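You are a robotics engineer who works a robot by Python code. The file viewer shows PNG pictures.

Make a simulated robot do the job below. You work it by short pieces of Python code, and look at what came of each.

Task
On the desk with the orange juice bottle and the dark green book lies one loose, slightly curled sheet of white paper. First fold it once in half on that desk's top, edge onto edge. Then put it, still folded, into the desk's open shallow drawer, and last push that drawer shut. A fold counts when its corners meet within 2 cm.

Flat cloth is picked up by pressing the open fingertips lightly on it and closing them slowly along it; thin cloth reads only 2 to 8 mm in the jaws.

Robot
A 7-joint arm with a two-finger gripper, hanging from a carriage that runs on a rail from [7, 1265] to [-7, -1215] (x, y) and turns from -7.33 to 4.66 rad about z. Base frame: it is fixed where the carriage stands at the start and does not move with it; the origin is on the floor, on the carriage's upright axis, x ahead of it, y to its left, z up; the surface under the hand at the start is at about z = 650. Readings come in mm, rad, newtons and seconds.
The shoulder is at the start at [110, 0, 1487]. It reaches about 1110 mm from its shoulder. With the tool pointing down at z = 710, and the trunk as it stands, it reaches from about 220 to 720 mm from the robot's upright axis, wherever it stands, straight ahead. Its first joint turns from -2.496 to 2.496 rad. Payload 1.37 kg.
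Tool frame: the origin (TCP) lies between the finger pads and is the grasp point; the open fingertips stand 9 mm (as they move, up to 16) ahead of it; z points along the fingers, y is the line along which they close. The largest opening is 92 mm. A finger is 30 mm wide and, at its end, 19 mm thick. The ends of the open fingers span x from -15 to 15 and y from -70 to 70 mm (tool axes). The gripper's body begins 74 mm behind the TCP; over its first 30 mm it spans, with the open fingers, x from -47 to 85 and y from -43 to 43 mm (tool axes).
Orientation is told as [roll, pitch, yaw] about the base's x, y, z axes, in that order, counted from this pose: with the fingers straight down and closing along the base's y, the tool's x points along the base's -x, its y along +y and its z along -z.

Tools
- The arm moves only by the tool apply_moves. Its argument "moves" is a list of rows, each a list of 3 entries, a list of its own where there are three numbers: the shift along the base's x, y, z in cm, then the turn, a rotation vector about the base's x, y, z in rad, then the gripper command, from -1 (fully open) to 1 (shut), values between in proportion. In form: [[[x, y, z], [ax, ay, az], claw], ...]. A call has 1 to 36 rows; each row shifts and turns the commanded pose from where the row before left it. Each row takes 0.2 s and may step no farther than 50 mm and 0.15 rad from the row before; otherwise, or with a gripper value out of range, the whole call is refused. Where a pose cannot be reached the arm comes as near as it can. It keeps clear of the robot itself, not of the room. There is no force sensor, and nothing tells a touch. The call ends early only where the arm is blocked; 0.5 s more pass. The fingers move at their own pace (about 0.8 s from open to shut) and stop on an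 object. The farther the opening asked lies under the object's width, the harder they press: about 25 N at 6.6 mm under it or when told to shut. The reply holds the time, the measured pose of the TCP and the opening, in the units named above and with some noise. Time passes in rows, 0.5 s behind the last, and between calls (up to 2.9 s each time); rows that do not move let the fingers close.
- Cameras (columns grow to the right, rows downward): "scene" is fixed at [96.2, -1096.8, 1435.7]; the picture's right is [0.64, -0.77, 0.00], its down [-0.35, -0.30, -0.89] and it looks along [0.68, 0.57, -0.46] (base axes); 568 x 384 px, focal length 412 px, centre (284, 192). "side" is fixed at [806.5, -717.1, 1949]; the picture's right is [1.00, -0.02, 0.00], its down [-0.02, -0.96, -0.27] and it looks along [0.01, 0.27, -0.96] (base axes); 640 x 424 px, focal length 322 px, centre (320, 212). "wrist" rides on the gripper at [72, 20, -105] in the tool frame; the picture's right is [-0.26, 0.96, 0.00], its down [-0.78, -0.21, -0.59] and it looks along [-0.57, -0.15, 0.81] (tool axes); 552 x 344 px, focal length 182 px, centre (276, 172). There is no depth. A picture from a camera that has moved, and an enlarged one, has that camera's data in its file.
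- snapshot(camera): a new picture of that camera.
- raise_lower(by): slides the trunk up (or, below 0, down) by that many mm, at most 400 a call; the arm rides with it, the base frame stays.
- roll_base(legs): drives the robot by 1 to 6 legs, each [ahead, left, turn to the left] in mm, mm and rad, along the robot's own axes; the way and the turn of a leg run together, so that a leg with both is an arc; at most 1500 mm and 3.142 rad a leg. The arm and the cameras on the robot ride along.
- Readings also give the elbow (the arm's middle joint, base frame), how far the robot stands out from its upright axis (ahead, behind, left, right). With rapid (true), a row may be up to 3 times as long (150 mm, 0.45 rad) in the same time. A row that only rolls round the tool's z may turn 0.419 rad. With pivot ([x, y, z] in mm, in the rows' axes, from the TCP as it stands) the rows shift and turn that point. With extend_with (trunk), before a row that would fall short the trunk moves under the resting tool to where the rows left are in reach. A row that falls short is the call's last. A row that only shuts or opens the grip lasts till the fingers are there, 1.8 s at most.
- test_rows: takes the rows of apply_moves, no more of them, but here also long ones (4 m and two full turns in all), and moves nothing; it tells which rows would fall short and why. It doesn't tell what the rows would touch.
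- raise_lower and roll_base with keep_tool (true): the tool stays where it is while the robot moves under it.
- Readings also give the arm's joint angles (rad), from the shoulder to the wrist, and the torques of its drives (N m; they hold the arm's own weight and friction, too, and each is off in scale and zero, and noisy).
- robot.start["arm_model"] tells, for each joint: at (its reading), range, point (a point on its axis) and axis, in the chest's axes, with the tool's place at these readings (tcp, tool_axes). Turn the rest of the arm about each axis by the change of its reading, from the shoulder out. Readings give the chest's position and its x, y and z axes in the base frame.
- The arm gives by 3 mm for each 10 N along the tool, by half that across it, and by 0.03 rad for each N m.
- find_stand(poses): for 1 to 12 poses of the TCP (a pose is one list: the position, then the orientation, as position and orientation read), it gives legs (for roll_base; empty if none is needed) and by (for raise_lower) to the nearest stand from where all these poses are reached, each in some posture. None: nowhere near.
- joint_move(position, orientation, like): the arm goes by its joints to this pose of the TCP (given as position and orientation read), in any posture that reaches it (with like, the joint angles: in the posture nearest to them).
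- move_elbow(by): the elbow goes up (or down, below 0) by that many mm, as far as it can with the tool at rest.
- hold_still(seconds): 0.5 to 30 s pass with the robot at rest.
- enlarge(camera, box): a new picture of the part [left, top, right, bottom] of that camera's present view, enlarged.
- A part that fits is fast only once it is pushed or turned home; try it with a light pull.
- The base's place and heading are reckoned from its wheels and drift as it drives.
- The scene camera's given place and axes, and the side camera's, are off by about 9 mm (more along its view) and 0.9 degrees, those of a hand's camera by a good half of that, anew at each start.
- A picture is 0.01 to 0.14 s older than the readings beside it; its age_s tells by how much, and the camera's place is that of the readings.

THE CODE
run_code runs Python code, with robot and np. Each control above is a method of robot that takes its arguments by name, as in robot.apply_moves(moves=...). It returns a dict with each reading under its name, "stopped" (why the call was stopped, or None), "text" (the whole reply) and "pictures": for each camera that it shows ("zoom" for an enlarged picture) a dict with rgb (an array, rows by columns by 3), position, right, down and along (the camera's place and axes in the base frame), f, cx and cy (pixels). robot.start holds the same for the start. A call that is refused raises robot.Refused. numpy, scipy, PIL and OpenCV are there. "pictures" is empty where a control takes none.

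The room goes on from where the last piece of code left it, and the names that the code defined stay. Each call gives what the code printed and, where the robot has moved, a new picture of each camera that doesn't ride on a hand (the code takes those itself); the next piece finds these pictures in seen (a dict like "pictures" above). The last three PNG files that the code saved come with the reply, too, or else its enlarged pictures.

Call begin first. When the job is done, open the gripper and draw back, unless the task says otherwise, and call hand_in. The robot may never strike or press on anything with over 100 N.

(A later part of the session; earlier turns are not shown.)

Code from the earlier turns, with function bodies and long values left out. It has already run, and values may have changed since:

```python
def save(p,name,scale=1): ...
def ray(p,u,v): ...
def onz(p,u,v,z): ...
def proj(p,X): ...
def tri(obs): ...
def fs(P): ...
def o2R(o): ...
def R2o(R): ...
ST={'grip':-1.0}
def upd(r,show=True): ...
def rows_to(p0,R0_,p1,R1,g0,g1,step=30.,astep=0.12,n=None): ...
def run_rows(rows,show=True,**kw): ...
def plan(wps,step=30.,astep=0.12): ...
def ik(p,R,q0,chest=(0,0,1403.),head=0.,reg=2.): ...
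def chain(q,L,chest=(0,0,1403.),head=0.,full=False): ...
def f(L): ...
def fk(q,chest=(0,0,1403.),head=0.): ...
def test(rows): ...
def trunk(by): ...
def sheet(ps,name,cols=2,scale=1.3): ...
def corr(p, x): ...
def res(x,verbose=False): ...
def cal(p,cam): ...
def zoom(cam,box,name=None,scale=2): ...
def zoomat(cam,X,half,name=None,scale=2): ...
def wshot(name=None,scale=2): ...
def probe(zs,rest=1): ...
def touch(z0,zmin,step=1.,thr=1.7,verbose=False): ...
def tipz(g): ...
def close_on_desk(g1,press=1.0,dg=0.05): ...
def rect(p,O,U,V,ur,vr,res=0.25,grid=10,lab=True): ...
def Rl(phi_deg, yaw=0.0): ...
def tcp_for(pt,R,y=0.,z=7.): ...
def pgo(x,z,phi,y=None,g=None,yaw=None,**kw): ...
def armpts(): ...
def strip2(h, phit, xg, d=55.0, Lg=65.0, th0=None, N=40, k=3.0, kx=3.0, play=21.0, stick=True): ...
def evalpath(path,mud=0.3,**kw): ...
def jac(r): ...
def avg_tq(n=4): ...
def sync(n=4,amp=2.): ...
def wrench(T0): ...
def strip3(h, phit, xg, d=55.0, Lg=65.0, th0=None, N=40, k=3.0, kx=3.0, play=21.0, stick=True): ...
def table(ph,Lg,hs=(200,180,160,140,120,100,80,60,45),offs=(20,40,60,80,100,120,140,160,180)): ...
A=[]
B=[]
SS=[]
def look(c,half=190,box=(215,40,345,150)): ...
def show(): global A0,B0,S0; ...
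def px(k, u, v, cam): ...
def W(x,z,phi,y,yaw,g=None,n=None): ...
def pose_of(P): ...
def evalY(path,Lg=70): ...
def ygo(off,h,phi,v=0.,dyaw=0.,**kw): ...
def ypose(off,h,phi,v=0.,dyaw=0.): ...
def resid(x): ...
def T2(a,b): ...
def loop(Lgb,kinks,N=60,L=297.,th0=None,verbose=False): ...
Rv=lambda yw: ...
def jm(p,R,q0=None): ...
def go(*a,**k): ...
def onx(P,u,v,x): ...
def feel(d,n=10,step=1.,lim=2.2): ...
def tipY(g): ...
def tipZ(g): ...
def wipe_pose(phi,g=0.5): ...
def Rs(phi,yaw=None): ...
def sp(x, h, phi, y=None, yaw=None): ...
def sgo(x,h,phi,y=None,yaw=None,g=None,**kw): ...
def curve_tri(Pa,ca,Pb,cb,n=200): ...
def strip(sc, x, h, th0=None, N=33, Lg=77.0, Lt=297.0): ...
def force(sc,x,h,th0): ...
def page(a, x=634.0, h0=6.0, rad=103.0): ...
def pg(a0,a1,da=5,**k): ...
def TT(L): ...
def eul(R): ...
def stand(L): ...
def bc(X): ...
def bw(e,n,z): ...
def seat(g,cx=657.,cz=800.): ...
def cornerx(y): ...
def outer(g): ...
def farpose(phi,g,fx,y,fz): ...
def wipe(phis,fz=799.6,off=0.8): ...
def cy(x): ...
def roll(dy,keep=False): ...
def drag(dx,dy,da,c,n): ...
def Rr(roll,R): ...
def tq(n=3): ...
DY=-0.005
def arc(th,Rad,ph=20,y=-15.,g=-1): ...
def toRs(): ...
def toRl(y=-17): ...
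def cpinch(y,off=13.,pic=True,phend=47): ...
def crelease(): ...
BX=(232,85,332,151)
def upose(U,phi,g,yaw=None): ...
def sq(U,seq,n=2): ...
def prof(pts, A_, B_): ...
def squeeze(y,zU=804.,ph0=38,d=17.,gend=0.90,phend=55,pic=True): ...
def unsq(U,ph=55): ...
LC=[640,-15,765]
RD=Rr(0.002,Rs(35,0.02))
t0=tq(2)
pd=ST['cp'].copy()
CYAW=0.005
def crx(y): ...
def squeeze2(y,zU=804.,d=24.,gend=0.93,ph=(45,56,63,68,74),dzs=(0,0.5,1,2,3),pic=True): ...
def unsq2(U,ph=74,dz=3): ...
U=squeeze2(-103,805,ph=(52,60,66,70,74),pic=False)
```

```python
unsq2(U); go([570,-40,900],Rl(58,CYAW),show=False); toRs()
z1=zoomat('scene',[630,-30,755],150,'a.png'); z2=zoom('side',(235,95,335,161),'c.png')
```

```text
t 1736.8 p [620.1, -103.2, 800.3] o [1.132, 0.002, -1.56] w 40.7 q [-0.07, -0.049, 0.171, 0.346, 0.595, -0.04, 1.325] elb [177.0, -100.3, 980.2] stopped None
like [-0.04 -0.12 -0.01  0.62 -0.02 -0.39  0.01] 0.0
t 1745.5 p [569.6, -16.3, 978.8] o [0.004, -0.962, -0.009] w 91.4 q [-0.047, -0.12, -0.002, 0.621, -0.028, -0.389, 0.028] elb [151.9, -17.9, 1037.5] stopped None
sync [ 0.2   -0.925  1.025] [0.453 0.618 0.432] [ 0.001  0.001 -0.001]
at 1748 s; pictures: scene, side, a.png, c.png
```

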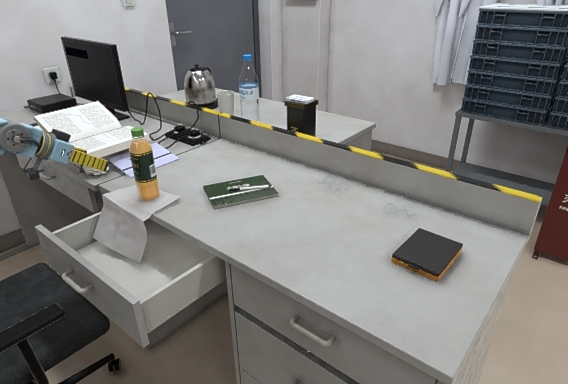

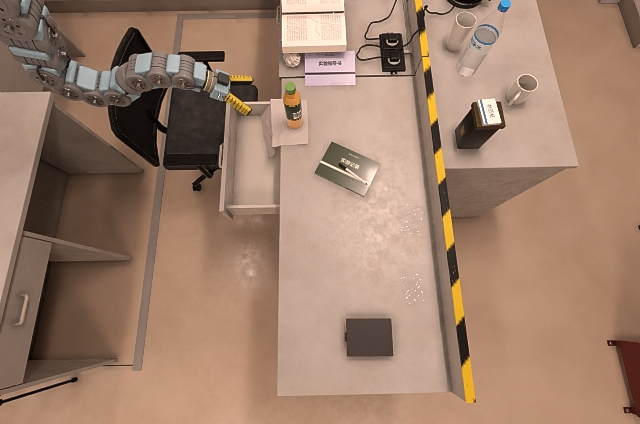

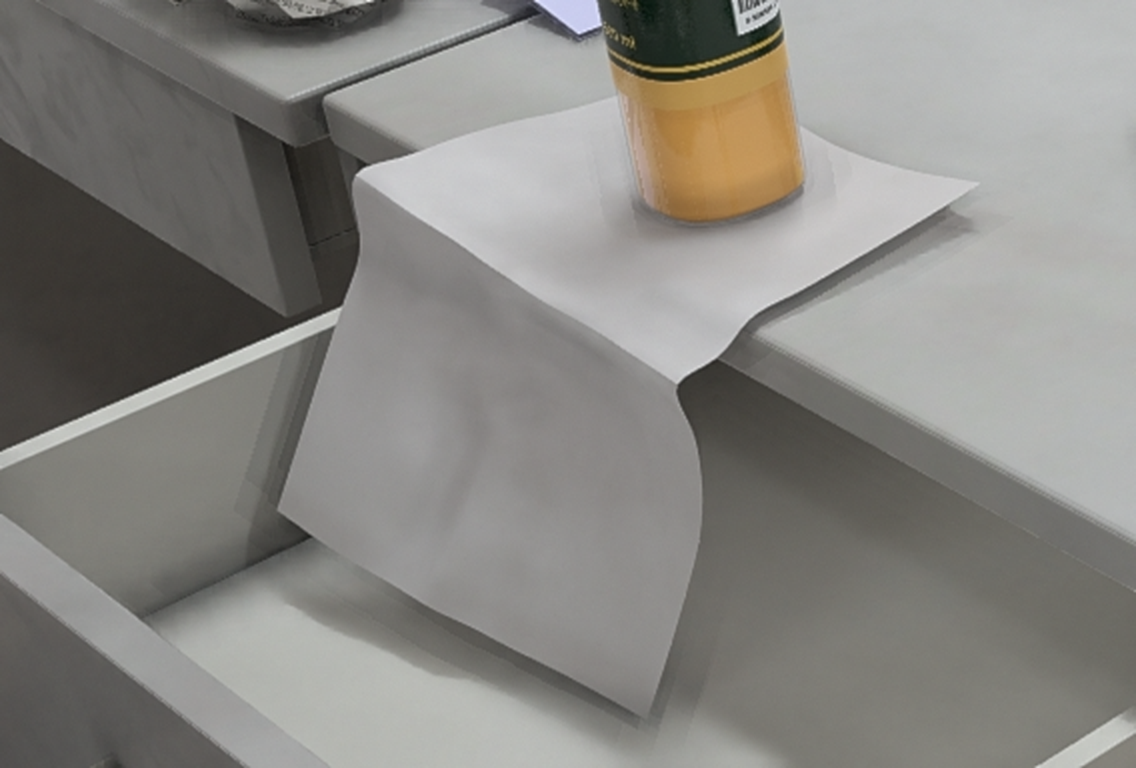

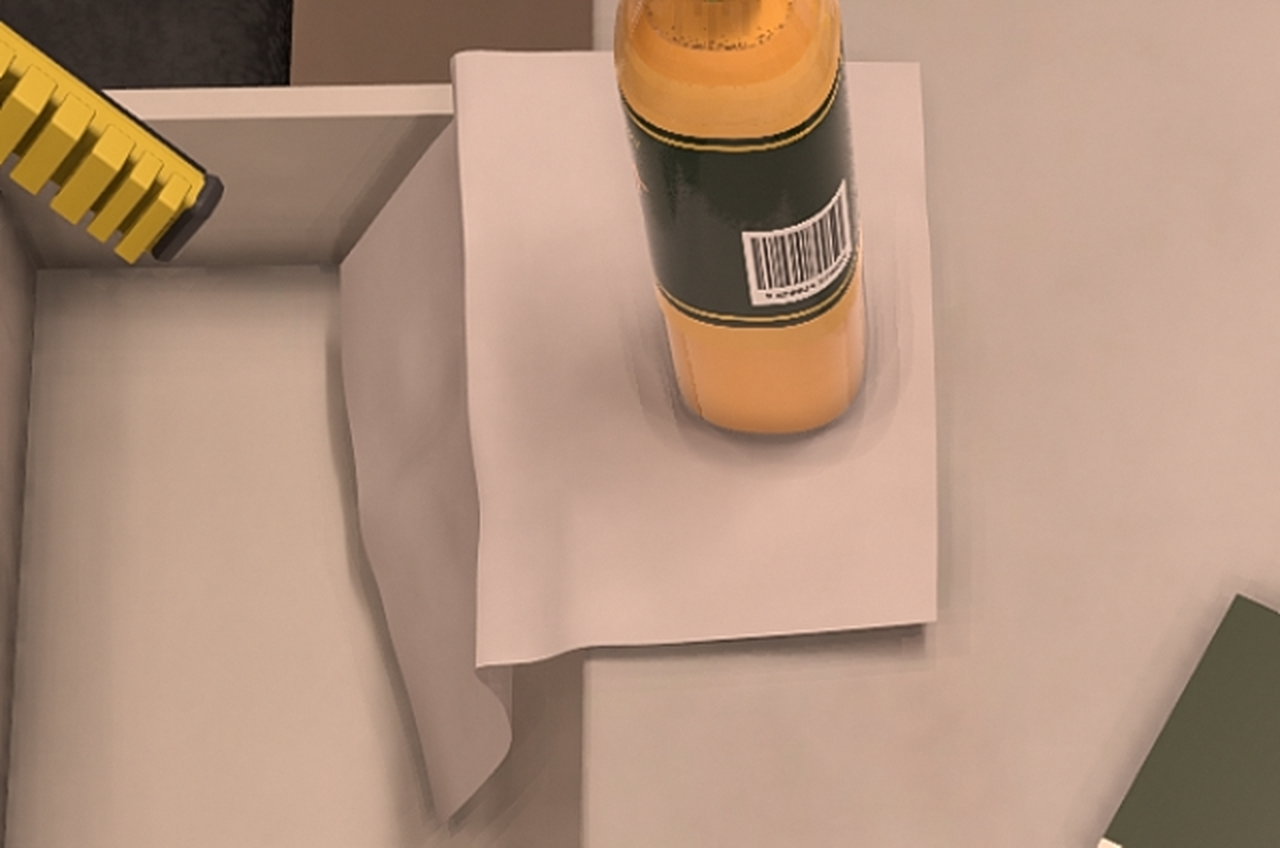

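```python
RD=Rr(-0.002,Rs(52,DY))
go([640,-18,880],RD,g=-1,show=False)
go([704,-18,850],RD,step=15); 
z1=zoomat('scene',[680,-20,830],150,'a.png'); z2=zoom('side',(240,85,330,145),'c.png'); w=wshot('w.png')
```

```text
t 1750.7 p [700.5, -18.4, 850.6] o [-0.009, -0.904, 0.003] w 91.4 q [-0.038, 0.023, 0.003, 0.398, -0.016, -0.251, 0.023] elb [276.8, -20.4, 1009.5] stopped None
at 1751 s; pictures: scene, side, a.png, c.png, w.png
```

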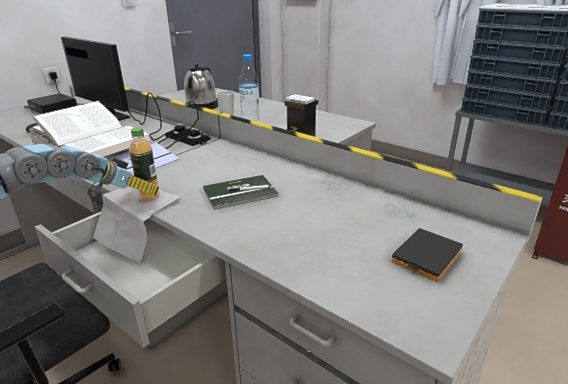

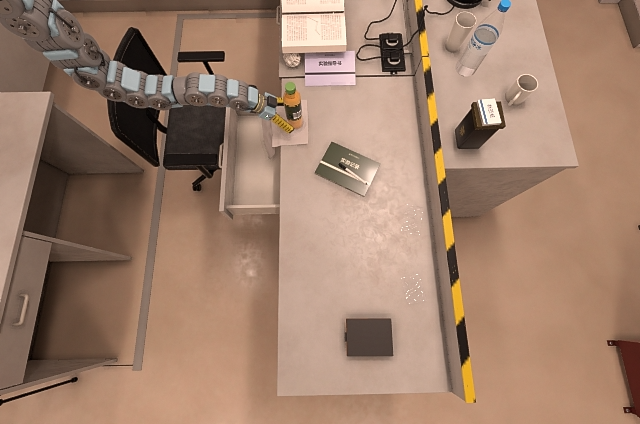

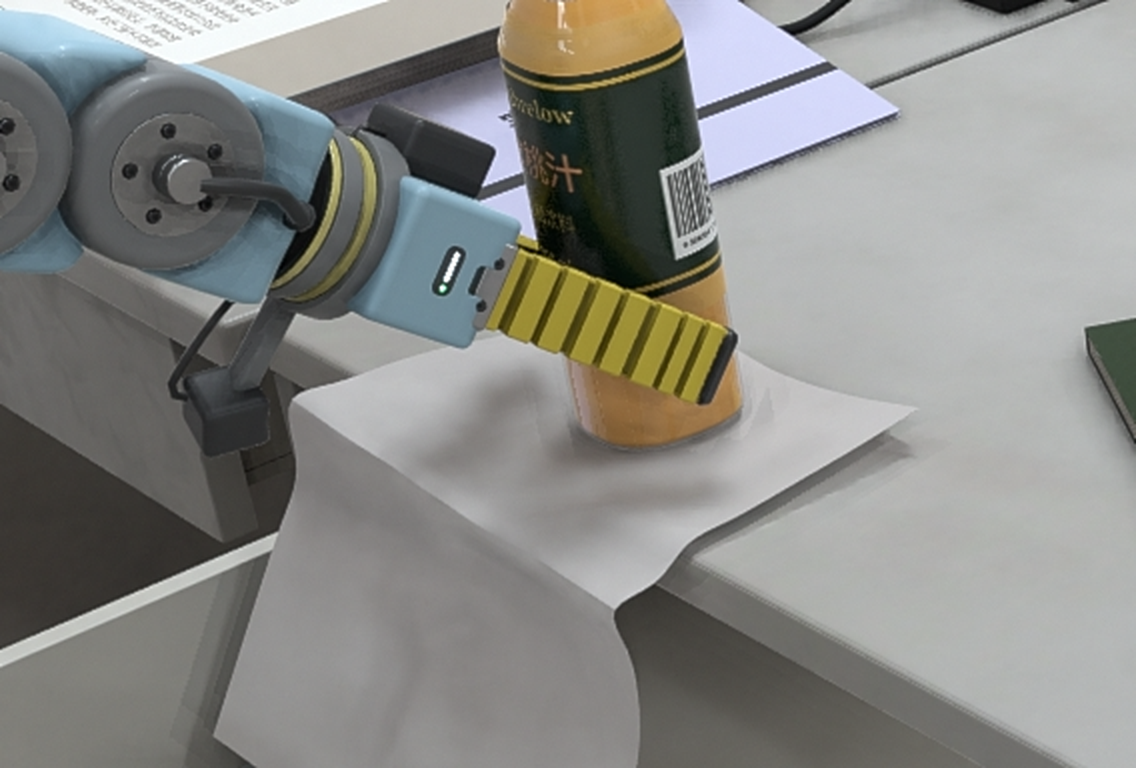

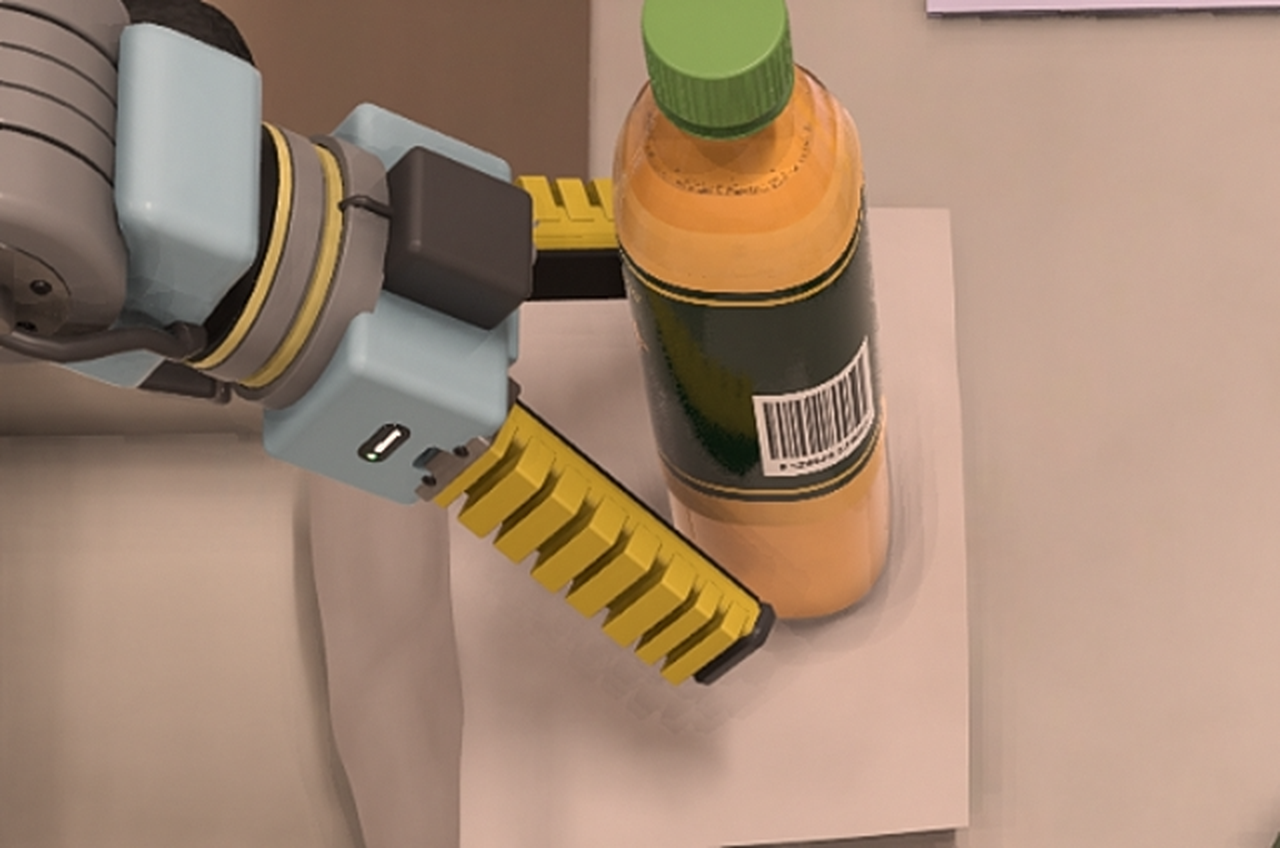

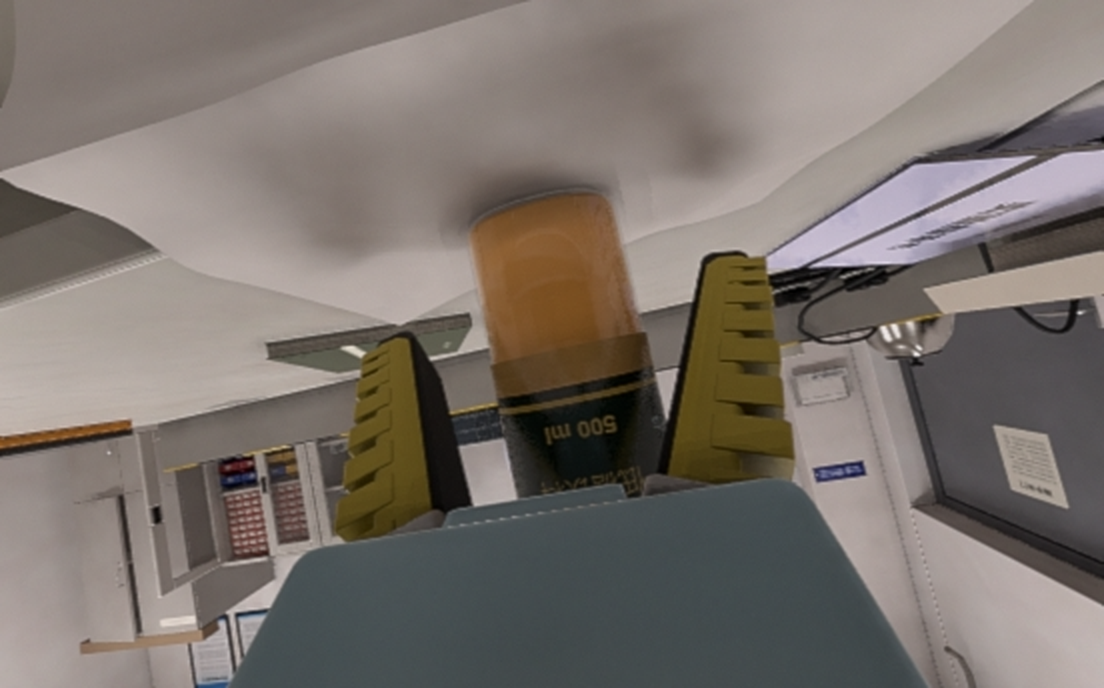

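```python
RD=Rr(0.003,Rs(52,DY))
go([709,-18,826],RD,step=10,show=False)
t0=tq(2)
for z in (819,817,815.5,814.5,813.5,812.5,811.5):
    go([709,-18,z],RD,n=2,show=False); d=tq(1)-t0; print(z,ST['p'],ST['r']['orientation'],d.round(2))
    if d[3]<-15: break
A.clear();B.clear();SS.clear(); LC=[670,-20,790]; BX=(240,90,340,156)
drag(15,0,0,[700,-18],8); look(LC,170,BX)
drag(17,0,0,[700,-18],8); look(LC,170,BX); show()
```

```text
819 [707.9 -18.6 818.2] [0.0, -0.91, 0.001] [ 0.16  0.28  0.14 -0.05  0.   -0.02  0.  ]
817 [708.  -17.3 816.4] [0.0, -0.91, -0.001] [ 0.03  0.22 -0.03 -0.28  0.01 -0.16  0.  ]
815.5 [708.  -17.3 815.9] [-0.001, -0.911, 0.0] [ 0.08 -2.06  0.07 -2.11  0.02 -0.94  0.  ]
814.5 [709.6 -18.5 815.9] [-0.001, -0.911, 0.0] [ 0.66 -5.92  0.86 -8.68 -0.06 -2.62 -0.01]
813.5 [709.5 -18.5 815.9] [-0.001, -0.911, 0.0] [  0.2   -9.82   0.25 -12.92  -0.01  -3.94   0.02]
812.5 [709.7 -18.6 815.9] [-0.001, -0.911, 0.0] [  0.64 -11.7    0.96 -16.76  -0.09  -4.96   0.04]
t 1762.8 p [724.1, -19.4, 816.6] o [-0.001, -0.911, 0.0] w 92.2 q [-0.037, 0.054, 0.003, 0.333, -0.01, -0.195, 0.023] elb [300.2, -21.3, 1003.9] stopped None
[-0.24 -4.67 -0.5  -8.14  0.1  -2.3   0.  ]
t 1764.9 p [741.5, -17.6, 816.8] o [-0.001, -0.911, 0.0] w 92.2 q [-0.037, 0.073, 0.003, 0.312, -0.012, -0.187, 0.023] elb [318.3, -18.7, 1009.8] stopped None
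[ -0.28  -7.27  -0.22 -11.61   0.17  -3.38  -0.01]
at 1766 s; pictures: scene, side, a.png, b.png, c.png
```

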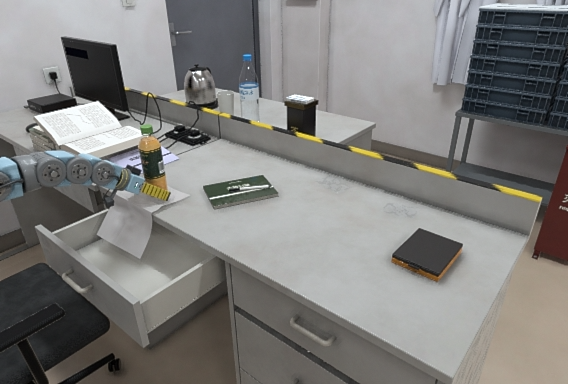

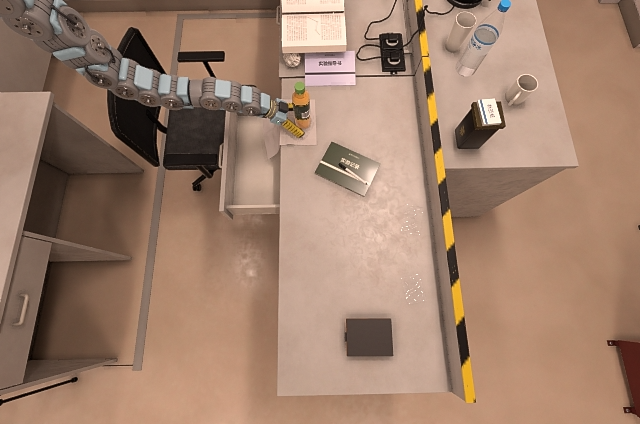

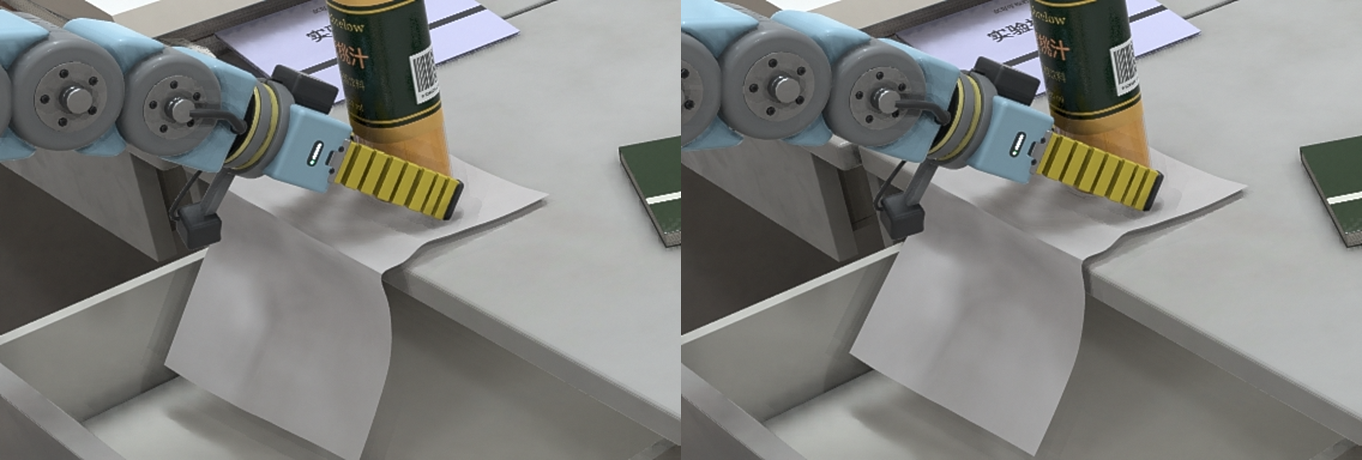

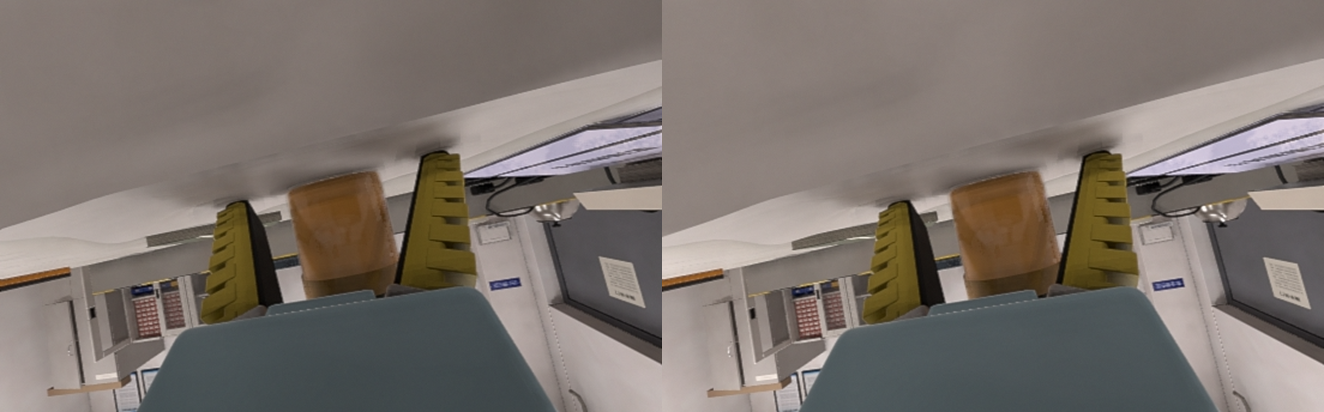

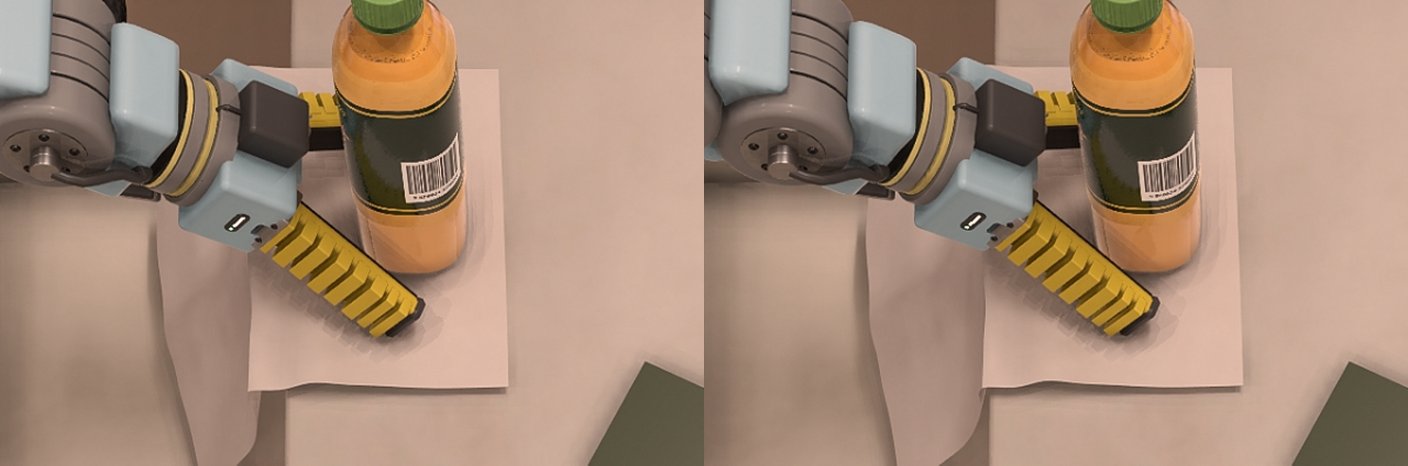

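```python
A.clear();B.clear();SS.clear()
drag(12,0,0,[700,-18],8); look(LC,170,BX)
drag(12,0,0,[700,-18],8); look(LC,170,BX); show()
```

```text
t 1767.4 p [753.3, -18.8, 816.0] o [-0.001, -0.913, 0.0] w 92.2 q [-0.035, 0.087, 0.003, 0.297, -0.012, -0.178, 0.023] elb [331.8, -18.4, 1012.9] stopped None
[ -0.22  -6.02  -0.36 -10.07   0.1   -3.04  -0.02]
t 1769.9 p [765.2, -18.3, 815.8] o [-0.001, -0.913, 0.0] w 92.2 q [-0.035, 0.099, 0.003, 0.283, -0.009, -0.173, 0.021] elb [342.3, -20.3, 1014.7] stopped None
[  0.08  -8.47   0.34 -13.04   0.08  -3.94  -0.03]
at 1770 s; pictures: scene, side, a.png, b.png, c.png
```

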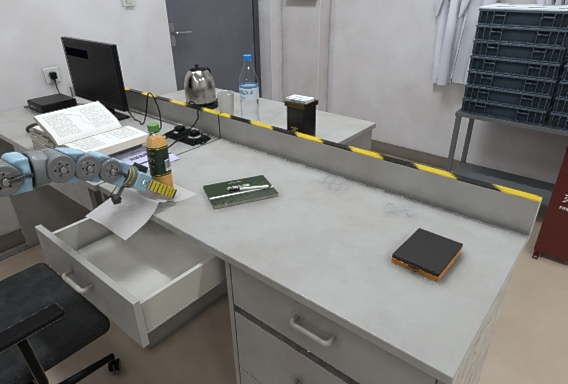

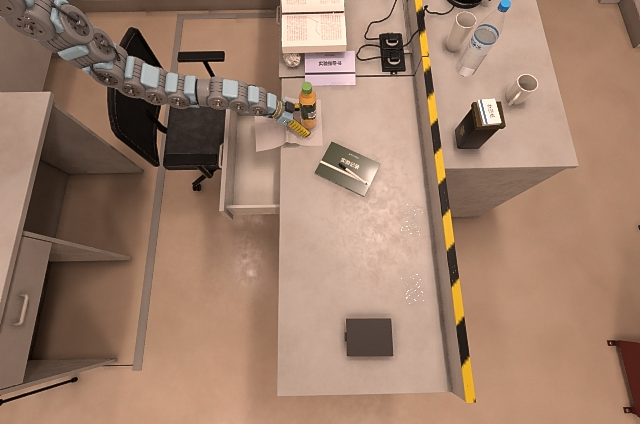

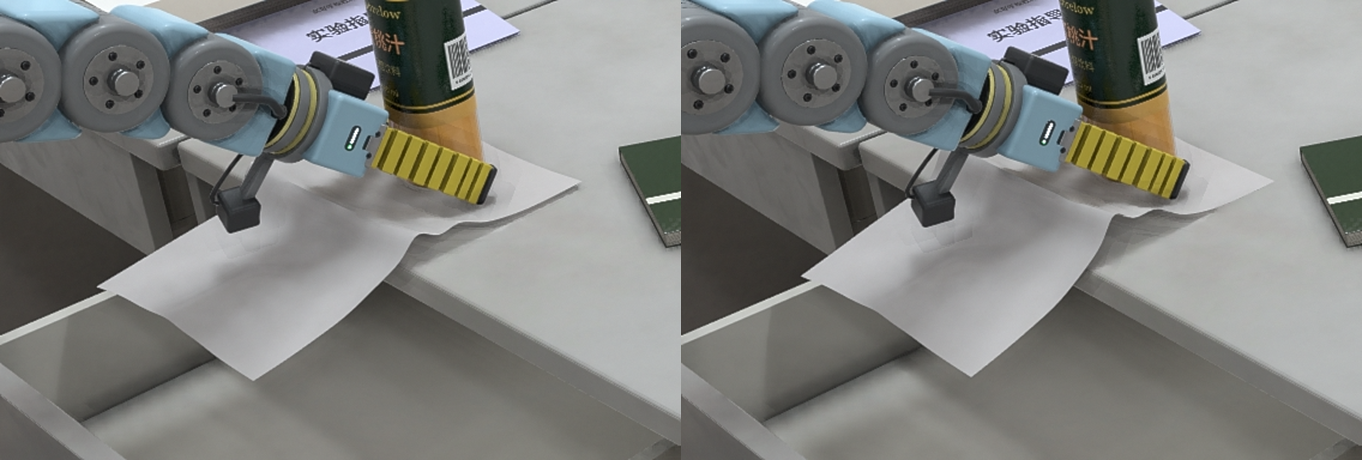

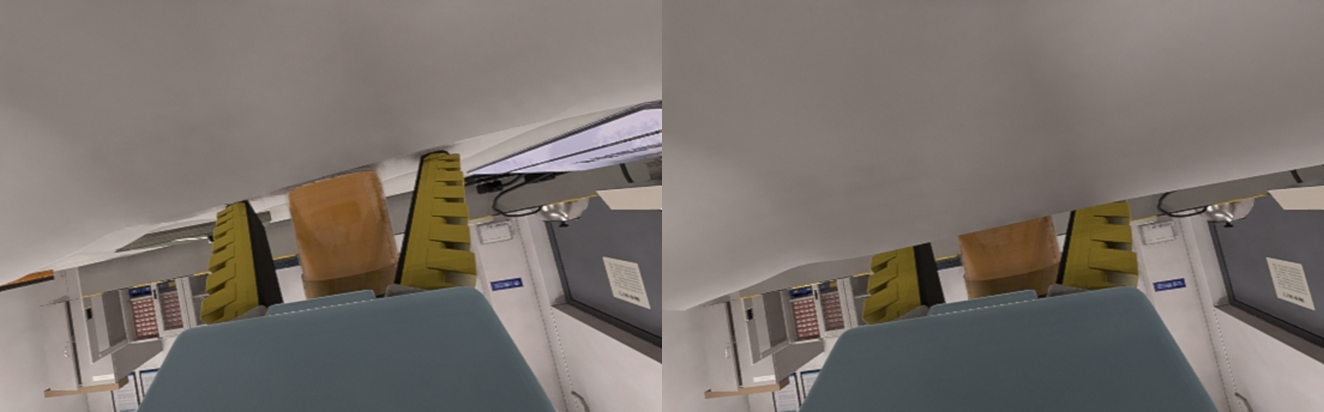

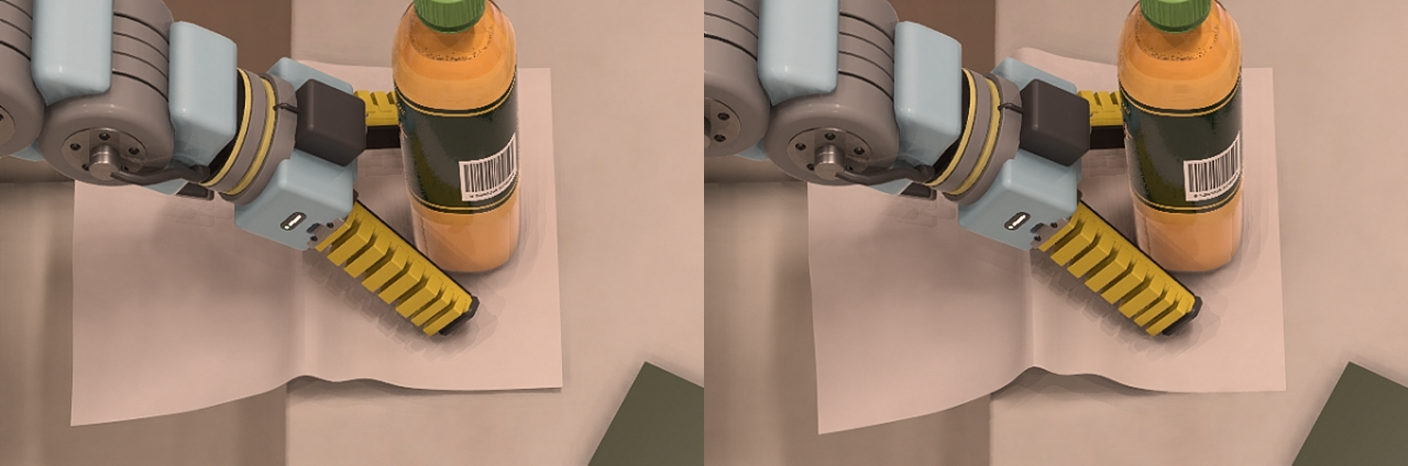

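```python
pd=ST['cp'].copy()
go(pd+[-3,0,20],n=3,show=False); go(pd+[-70,0,70],show=False); go([580,-17,960],Rs(54,DY),show=False)
z1=zoomat('scene',[660,-20,800],140,'a.png'); z2=zoom('side',(238,88,338,154),'c.png')
```

```text
at 1774 s; pictures: scene, side, a.png, c.png
```

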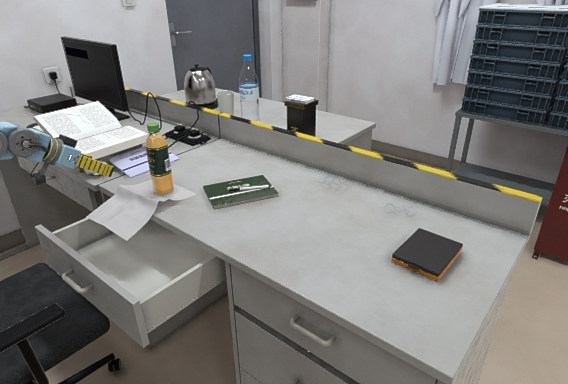

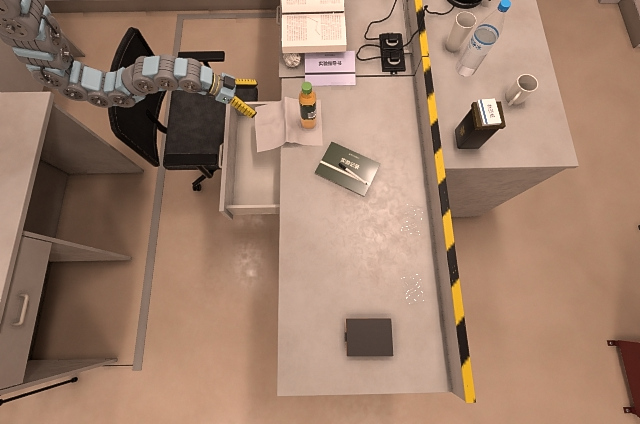

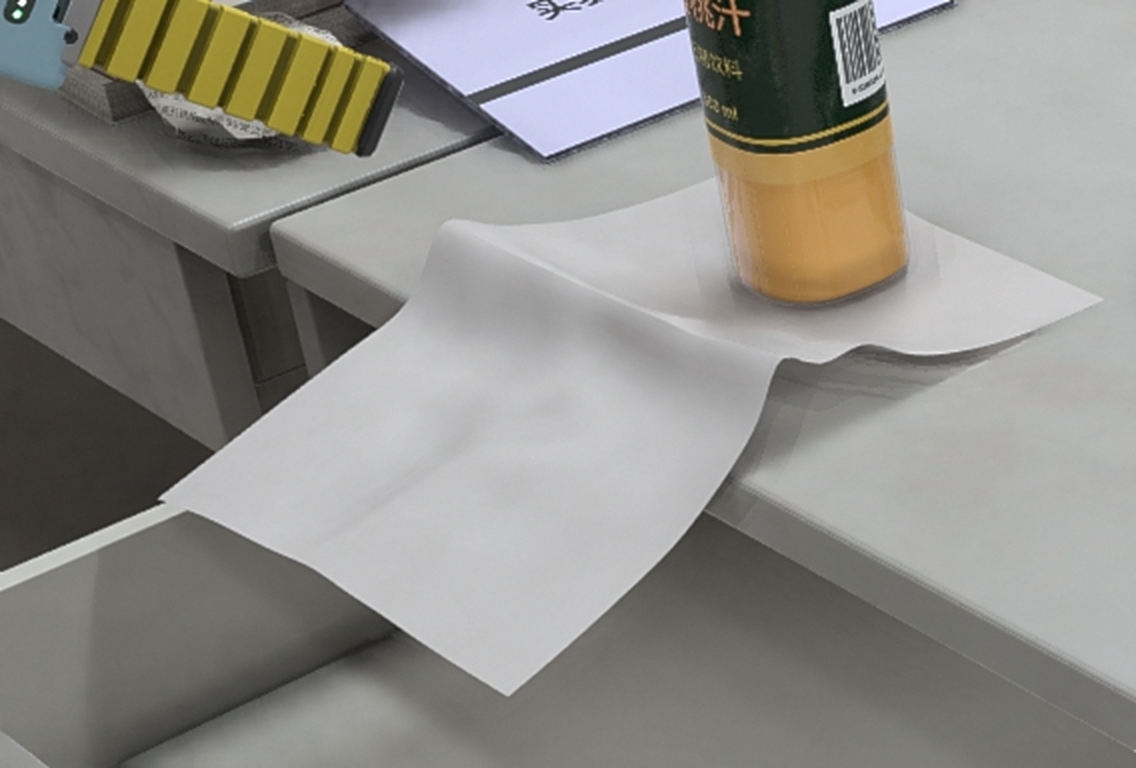

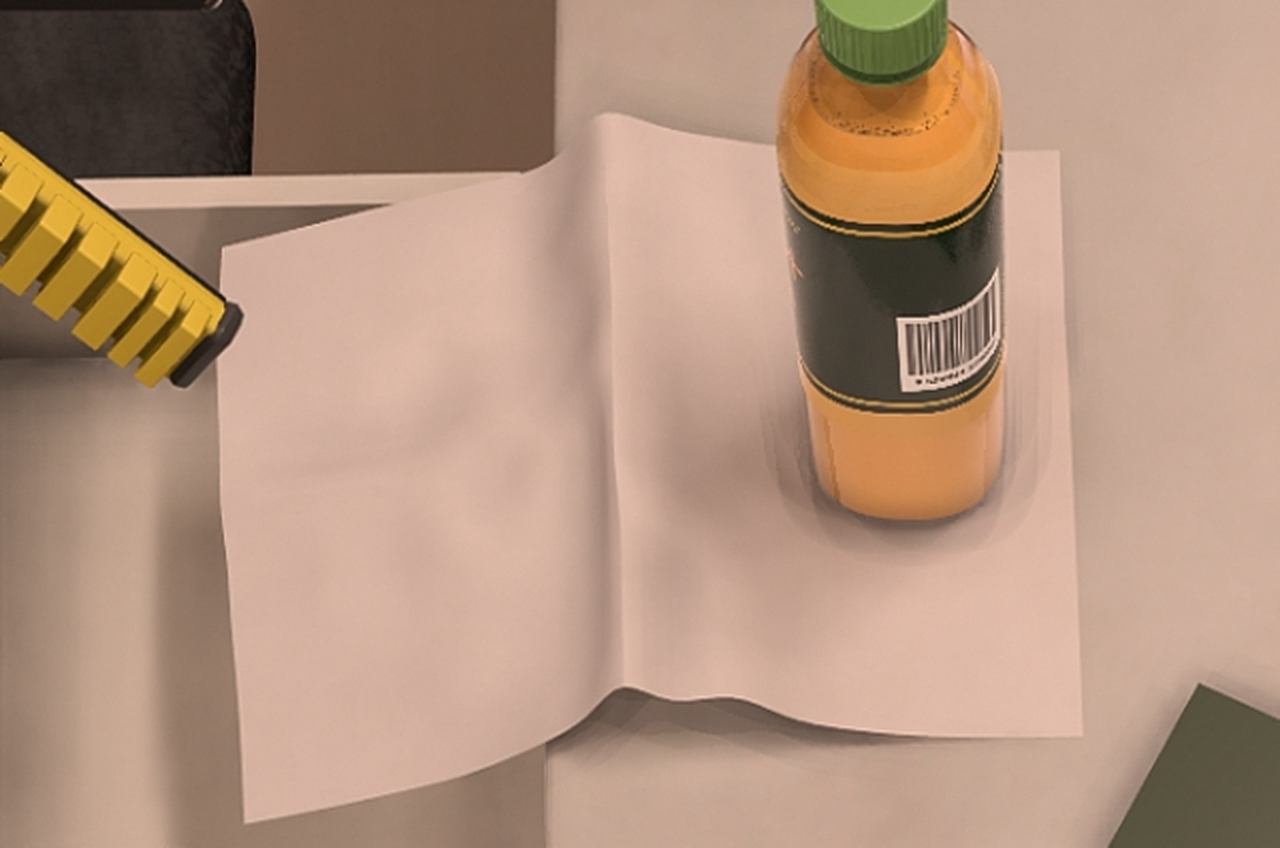

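```python
def arcprof(E):
    d=np.diff(E[:,:3],axis=0); s=np.r_[0,np.cumsum(np.linalg.norm(d,axis=1))]
    for i in range(len(E)): print(E[i,:3].round(1),round(s[i],1),'' if i==0 else round(np.degrees(np.arctan2(d[i-1,2],d[i-1,0]))))
E=curve_tri(z1,[(508,696),(560,650),(620,597),(680,540),(715,497),(745,447),(765,400),(778,362),(790,357),(820,362),(850,348),(870,345),(910,355),(960,351),(1020,333),(1103,298)],z2,[(245,824),(330,808),(410,791),(470,774),(520,755),(565,732),(595,707),(624,687),(655,695),(685,701),(725,697),(760,706),(800,720),(860,730),(930,736),(1083,736)],n=400)
arcprof(E)
E=curve_tri(z1,[(159,498),(230,441),(300,386),(360,340),(395,315),(420,275),(437,232),(452,219),(490,226),(530,225),(590,217),(650,200),(712,179)],z2,[(221,247),(300,226),(390,203),(470,184),(520,173),(555,158),(580,136),(608,112),(640,120),(680,131),(730,140),(775,146)],n=400)
arcprof(E)
```

```text
[ 560.7 -126.3  762.1] 0.0 
[ 589.3 -126.4  771.9] 30.2 19
[ 615.7 -125.7  780.8] 58.1 19
[ 635.2 -123.3  786.6] 78.6 17
[ 651.7 -121.1  794.3] 96.9 25
[ 667.3 -121.2  808.8] 118.2 43
[ 676.9 -114.9  812.3] 130.2 20
[ 687.6 -118.6  831.6] 152.6 61
[ 696.8 -120.   828.4] 162.4 -19
[ 705.5 -120.7  825.8] 171.6 -17
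[ 717.5 -118.7  824. ] 183.9 -9
[ 727.7 -119.6  819.6] 195.0 -23
[ 739.5 -120.9  812.1] 209.0 -32
[ 757.5 -121.4  805.8] 228.1 -19
[ 778.8 -122.3  802.7] 249.7 -8
[ 825.8 -121.6  799.2] 296.8 -4
[548.4  78.9 767.8] 0.0 
[575.5  81.1 775.4] 28.2 16
[606.3  82.5 784.7] 60.4 17
[633.3  83.6 792.4] 88.5 16
[650.   84.4 796.6] 105.8 14
[666.   63.1 834.5] 152.1 67
[673.2  74.3 829.6] 166.3 -34
[681.3  86.9 823.8] 182.3 -36
[691.   86.2 820.4] 192.7 -19
[703.2  86.  814.4] 206.2 -26
[718.6  86.1 809.1] 222.5 -19
[732.8  86.  805.4] 237.2 -15
at 1774 s; pictures: none, as the robot has not moved
```

```python
toRl(-17)
def cpinch2(y,off=9.,pic=True,phend=55,ph0=25):
    VXl=cornerx(y)-0.5
    go(*farpose(ph0+2,0.36,VXl+off-8,y,860),g=0.36,show=False)
    go(*farpose(ph0,0.36,VXl+off,y,820),step=12,show=False)
    t0=np.array(ST['r']['joint torques'])
    wps=[(*farpose(ph0,0.36,VXl+off,y,fz),0.36,1) for fz in (814,808,803,800.5,799.8)]
    for ph in np.linspace(ph0,phend,10)[1:]:
        g=0.36 if ph<30 else 0.46 if ph<43 else 0.58
        wps.append((*farpose(ph,g,VXl+off,y,799.8),g,1))
    rows=plan(wps); t=test(rows)
    if not t.startswith('every'): print(t); raise RuntimeError
    ST['bad']=False; run_rows(rows); print((np.array(ST['r']['joint torques'])-t0).round(2),ST['cp'].round(1))
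    if ST['bad']: raise RuntimeError
    if pic: look(LC,150,BX)
A.clear();B.clear();SS.clear(); LC=[665,-20,785]; BX=(238,88,338,154)
go([620,-17,900],Rl(32,DY),g=0.36,show=False)
cpinch2(-17); crelease(); go(ST['cp']+[-30,0,25],show=False); look(LC,150,BX); show()
```

```text
like [-0.04 -0.12 -0.01  0.62 -0.03 -0.38  1.58] 0.0
t 1780.0 p [571.1, -17.1, 974.8] o [0.959, -0.003, -1.576] w 39.7 q [-0.044, -0.12, 0.021, 0.618, -0.01, -0.384, 1.627] elb [151.9, -26.5, 1036.4] stopped None
sync [-1.075  0.275  0.325] [0.676 0.884 0.334] [-0.001 -0.001  0.003]
t 1788.5 p [653.1, -17.0, 798.0] o [0.959, 0.005, -1.58] w 19.0 q [-0.038, -0.014, -0.002, 0.372, -0.044, -0.162, 1.621] elb [221.7, -19.0, 985.8] stopped None
[ -0.59 -12.11  -1.13  -8.38   0.18  -3.69  -0.04] [652.7 -17.  797.5]
at 1792 s; pictures: scene, side, a.png, b.png, c.png
```

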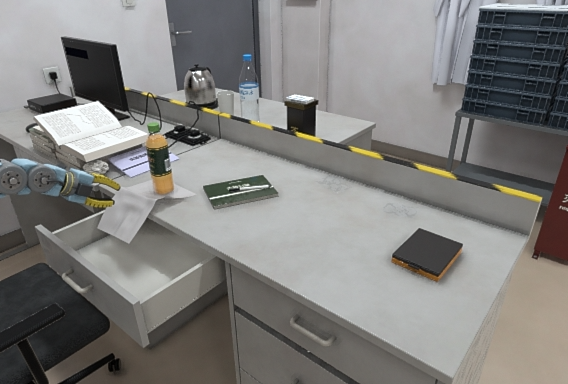

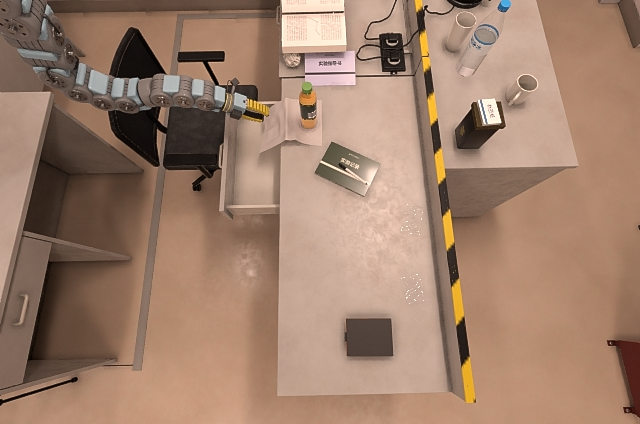

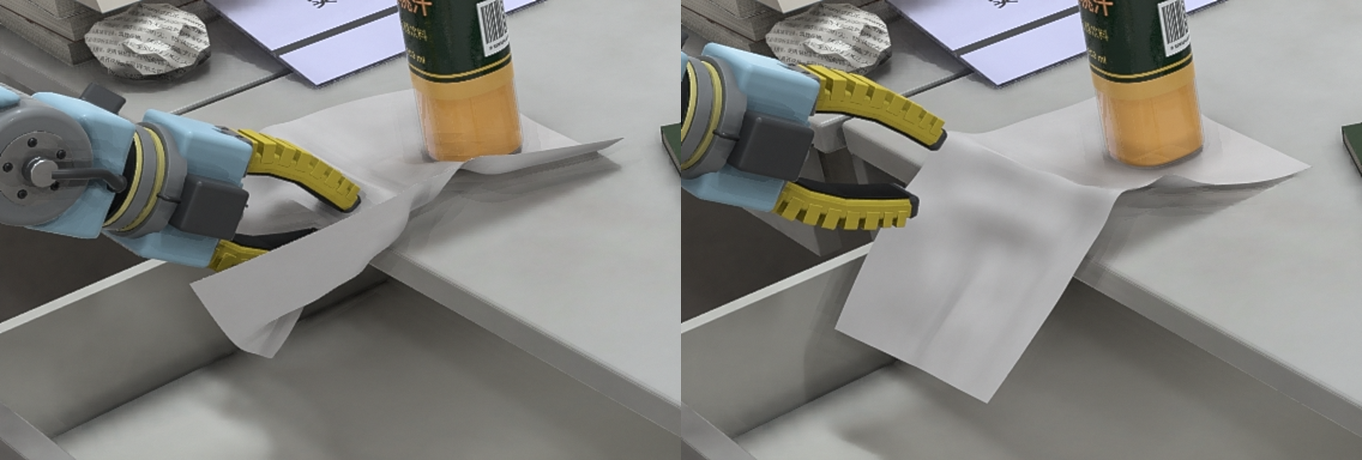

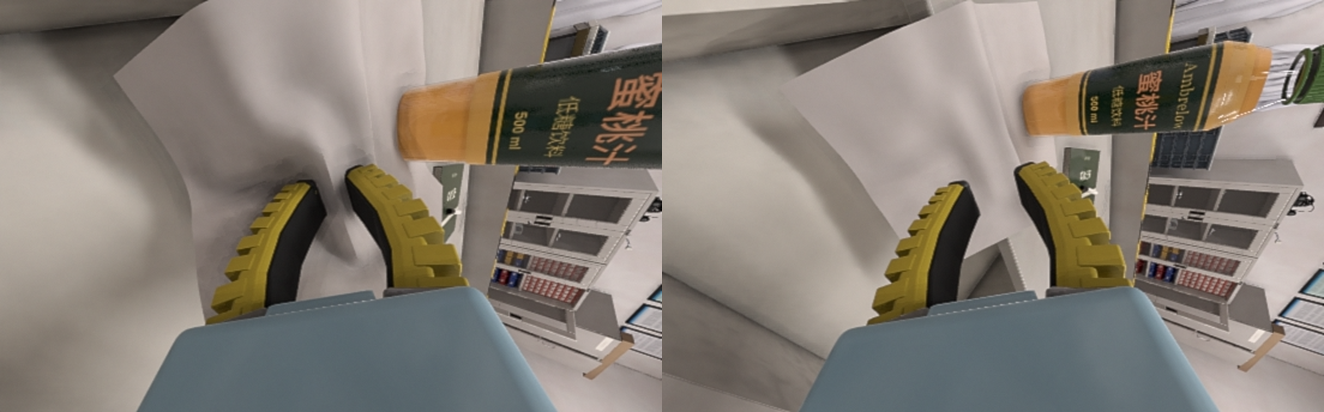

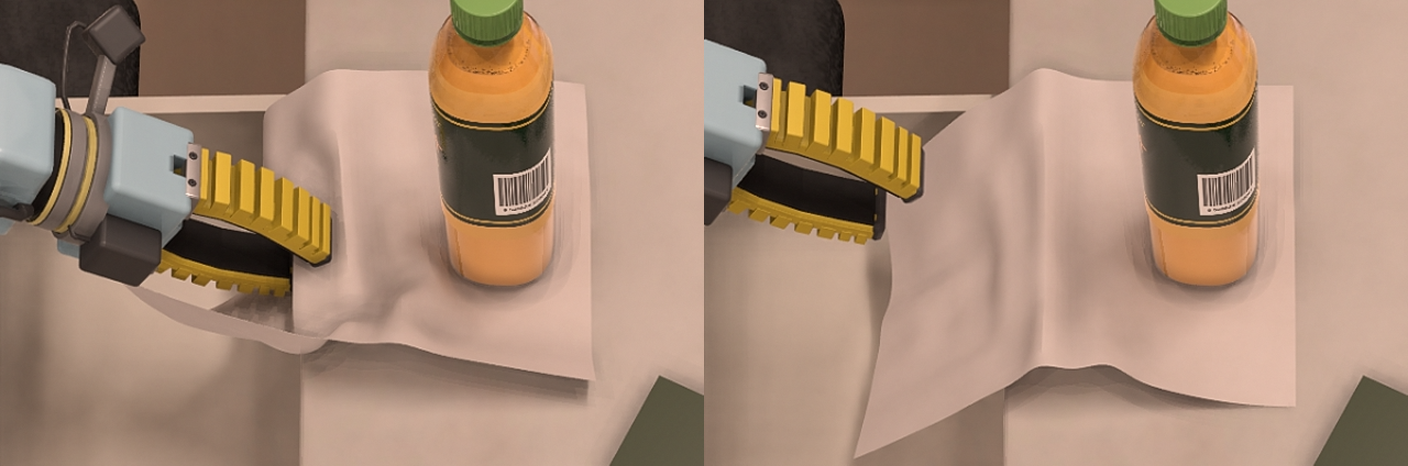

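```python
look(LC,170,BX); show()
```

```text
at 1792 s; pictures: a.png, b.png, c.png
```

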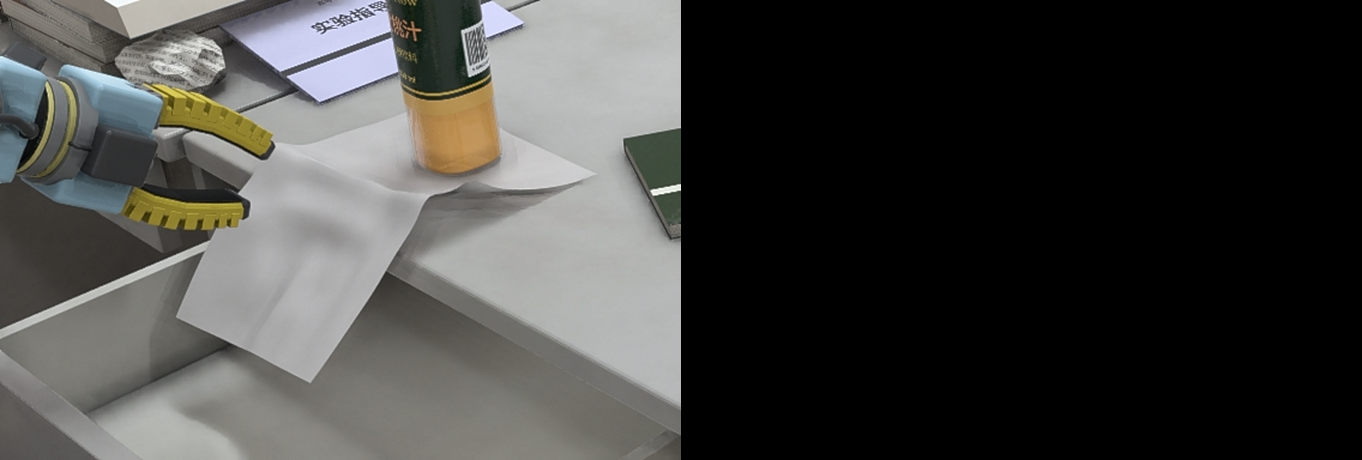

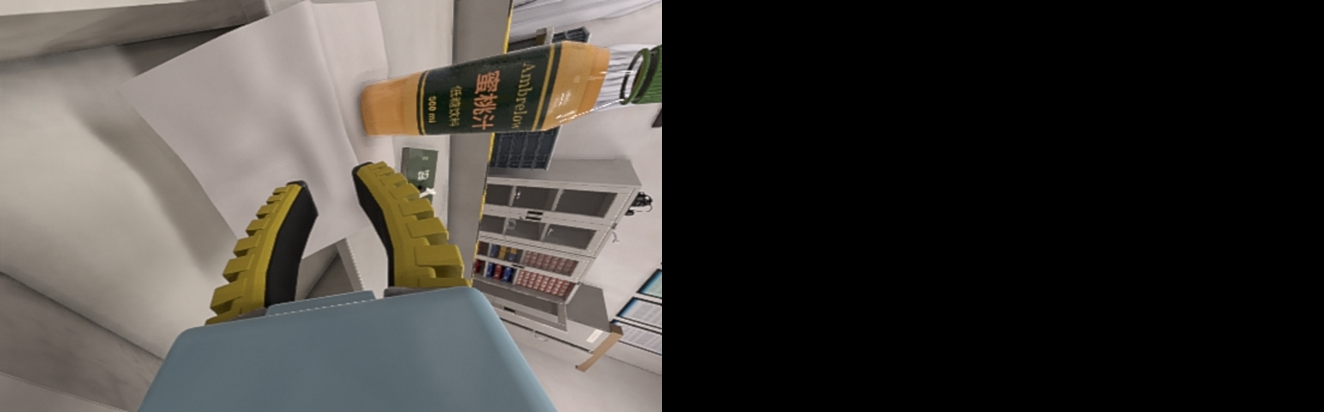

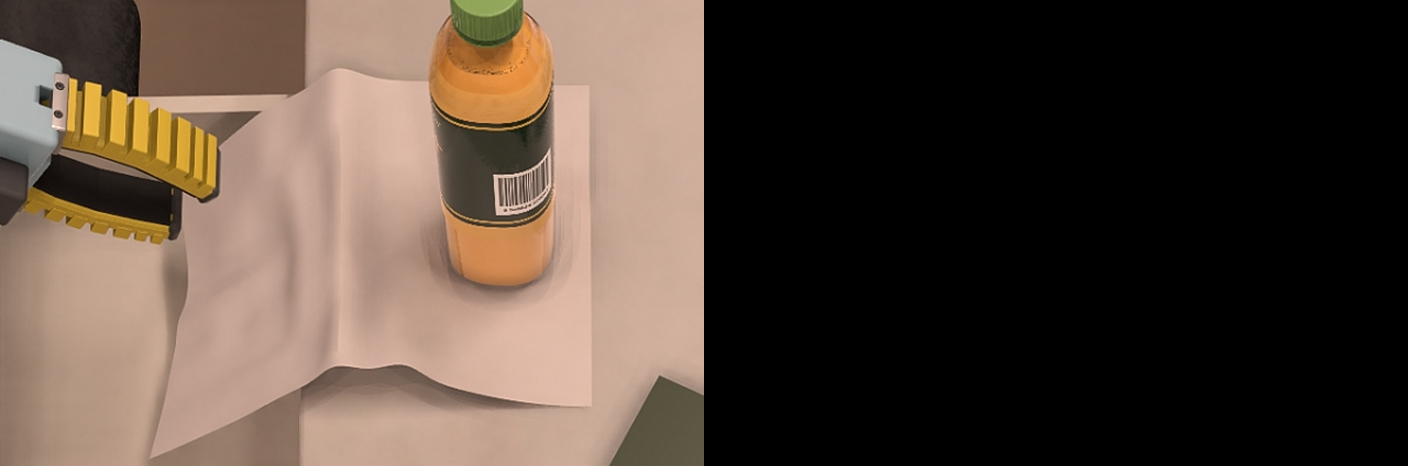

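```python
go([600,-103,865],show=False)
cpinch2(-103)
crelease(); look(LC,150,BX); show()
```

```text
t 1799.3 p [651.8, -103.4, 799.2] o [0.963, -0.002, -1.577] w 20.4 q [-0.058, -0.014, 0.168, 0.358, 0.351, -0.145, 1.555] elb [222.5, -96.0, 994.3] stopped None
[ 0.99 -9.18 -0.36 -6.51  0.02 -2.44 -0.04] [ 652.3 -103.   797.5]
at 1801 s; pictures: scene, side, a.png, b.png, c.png
```

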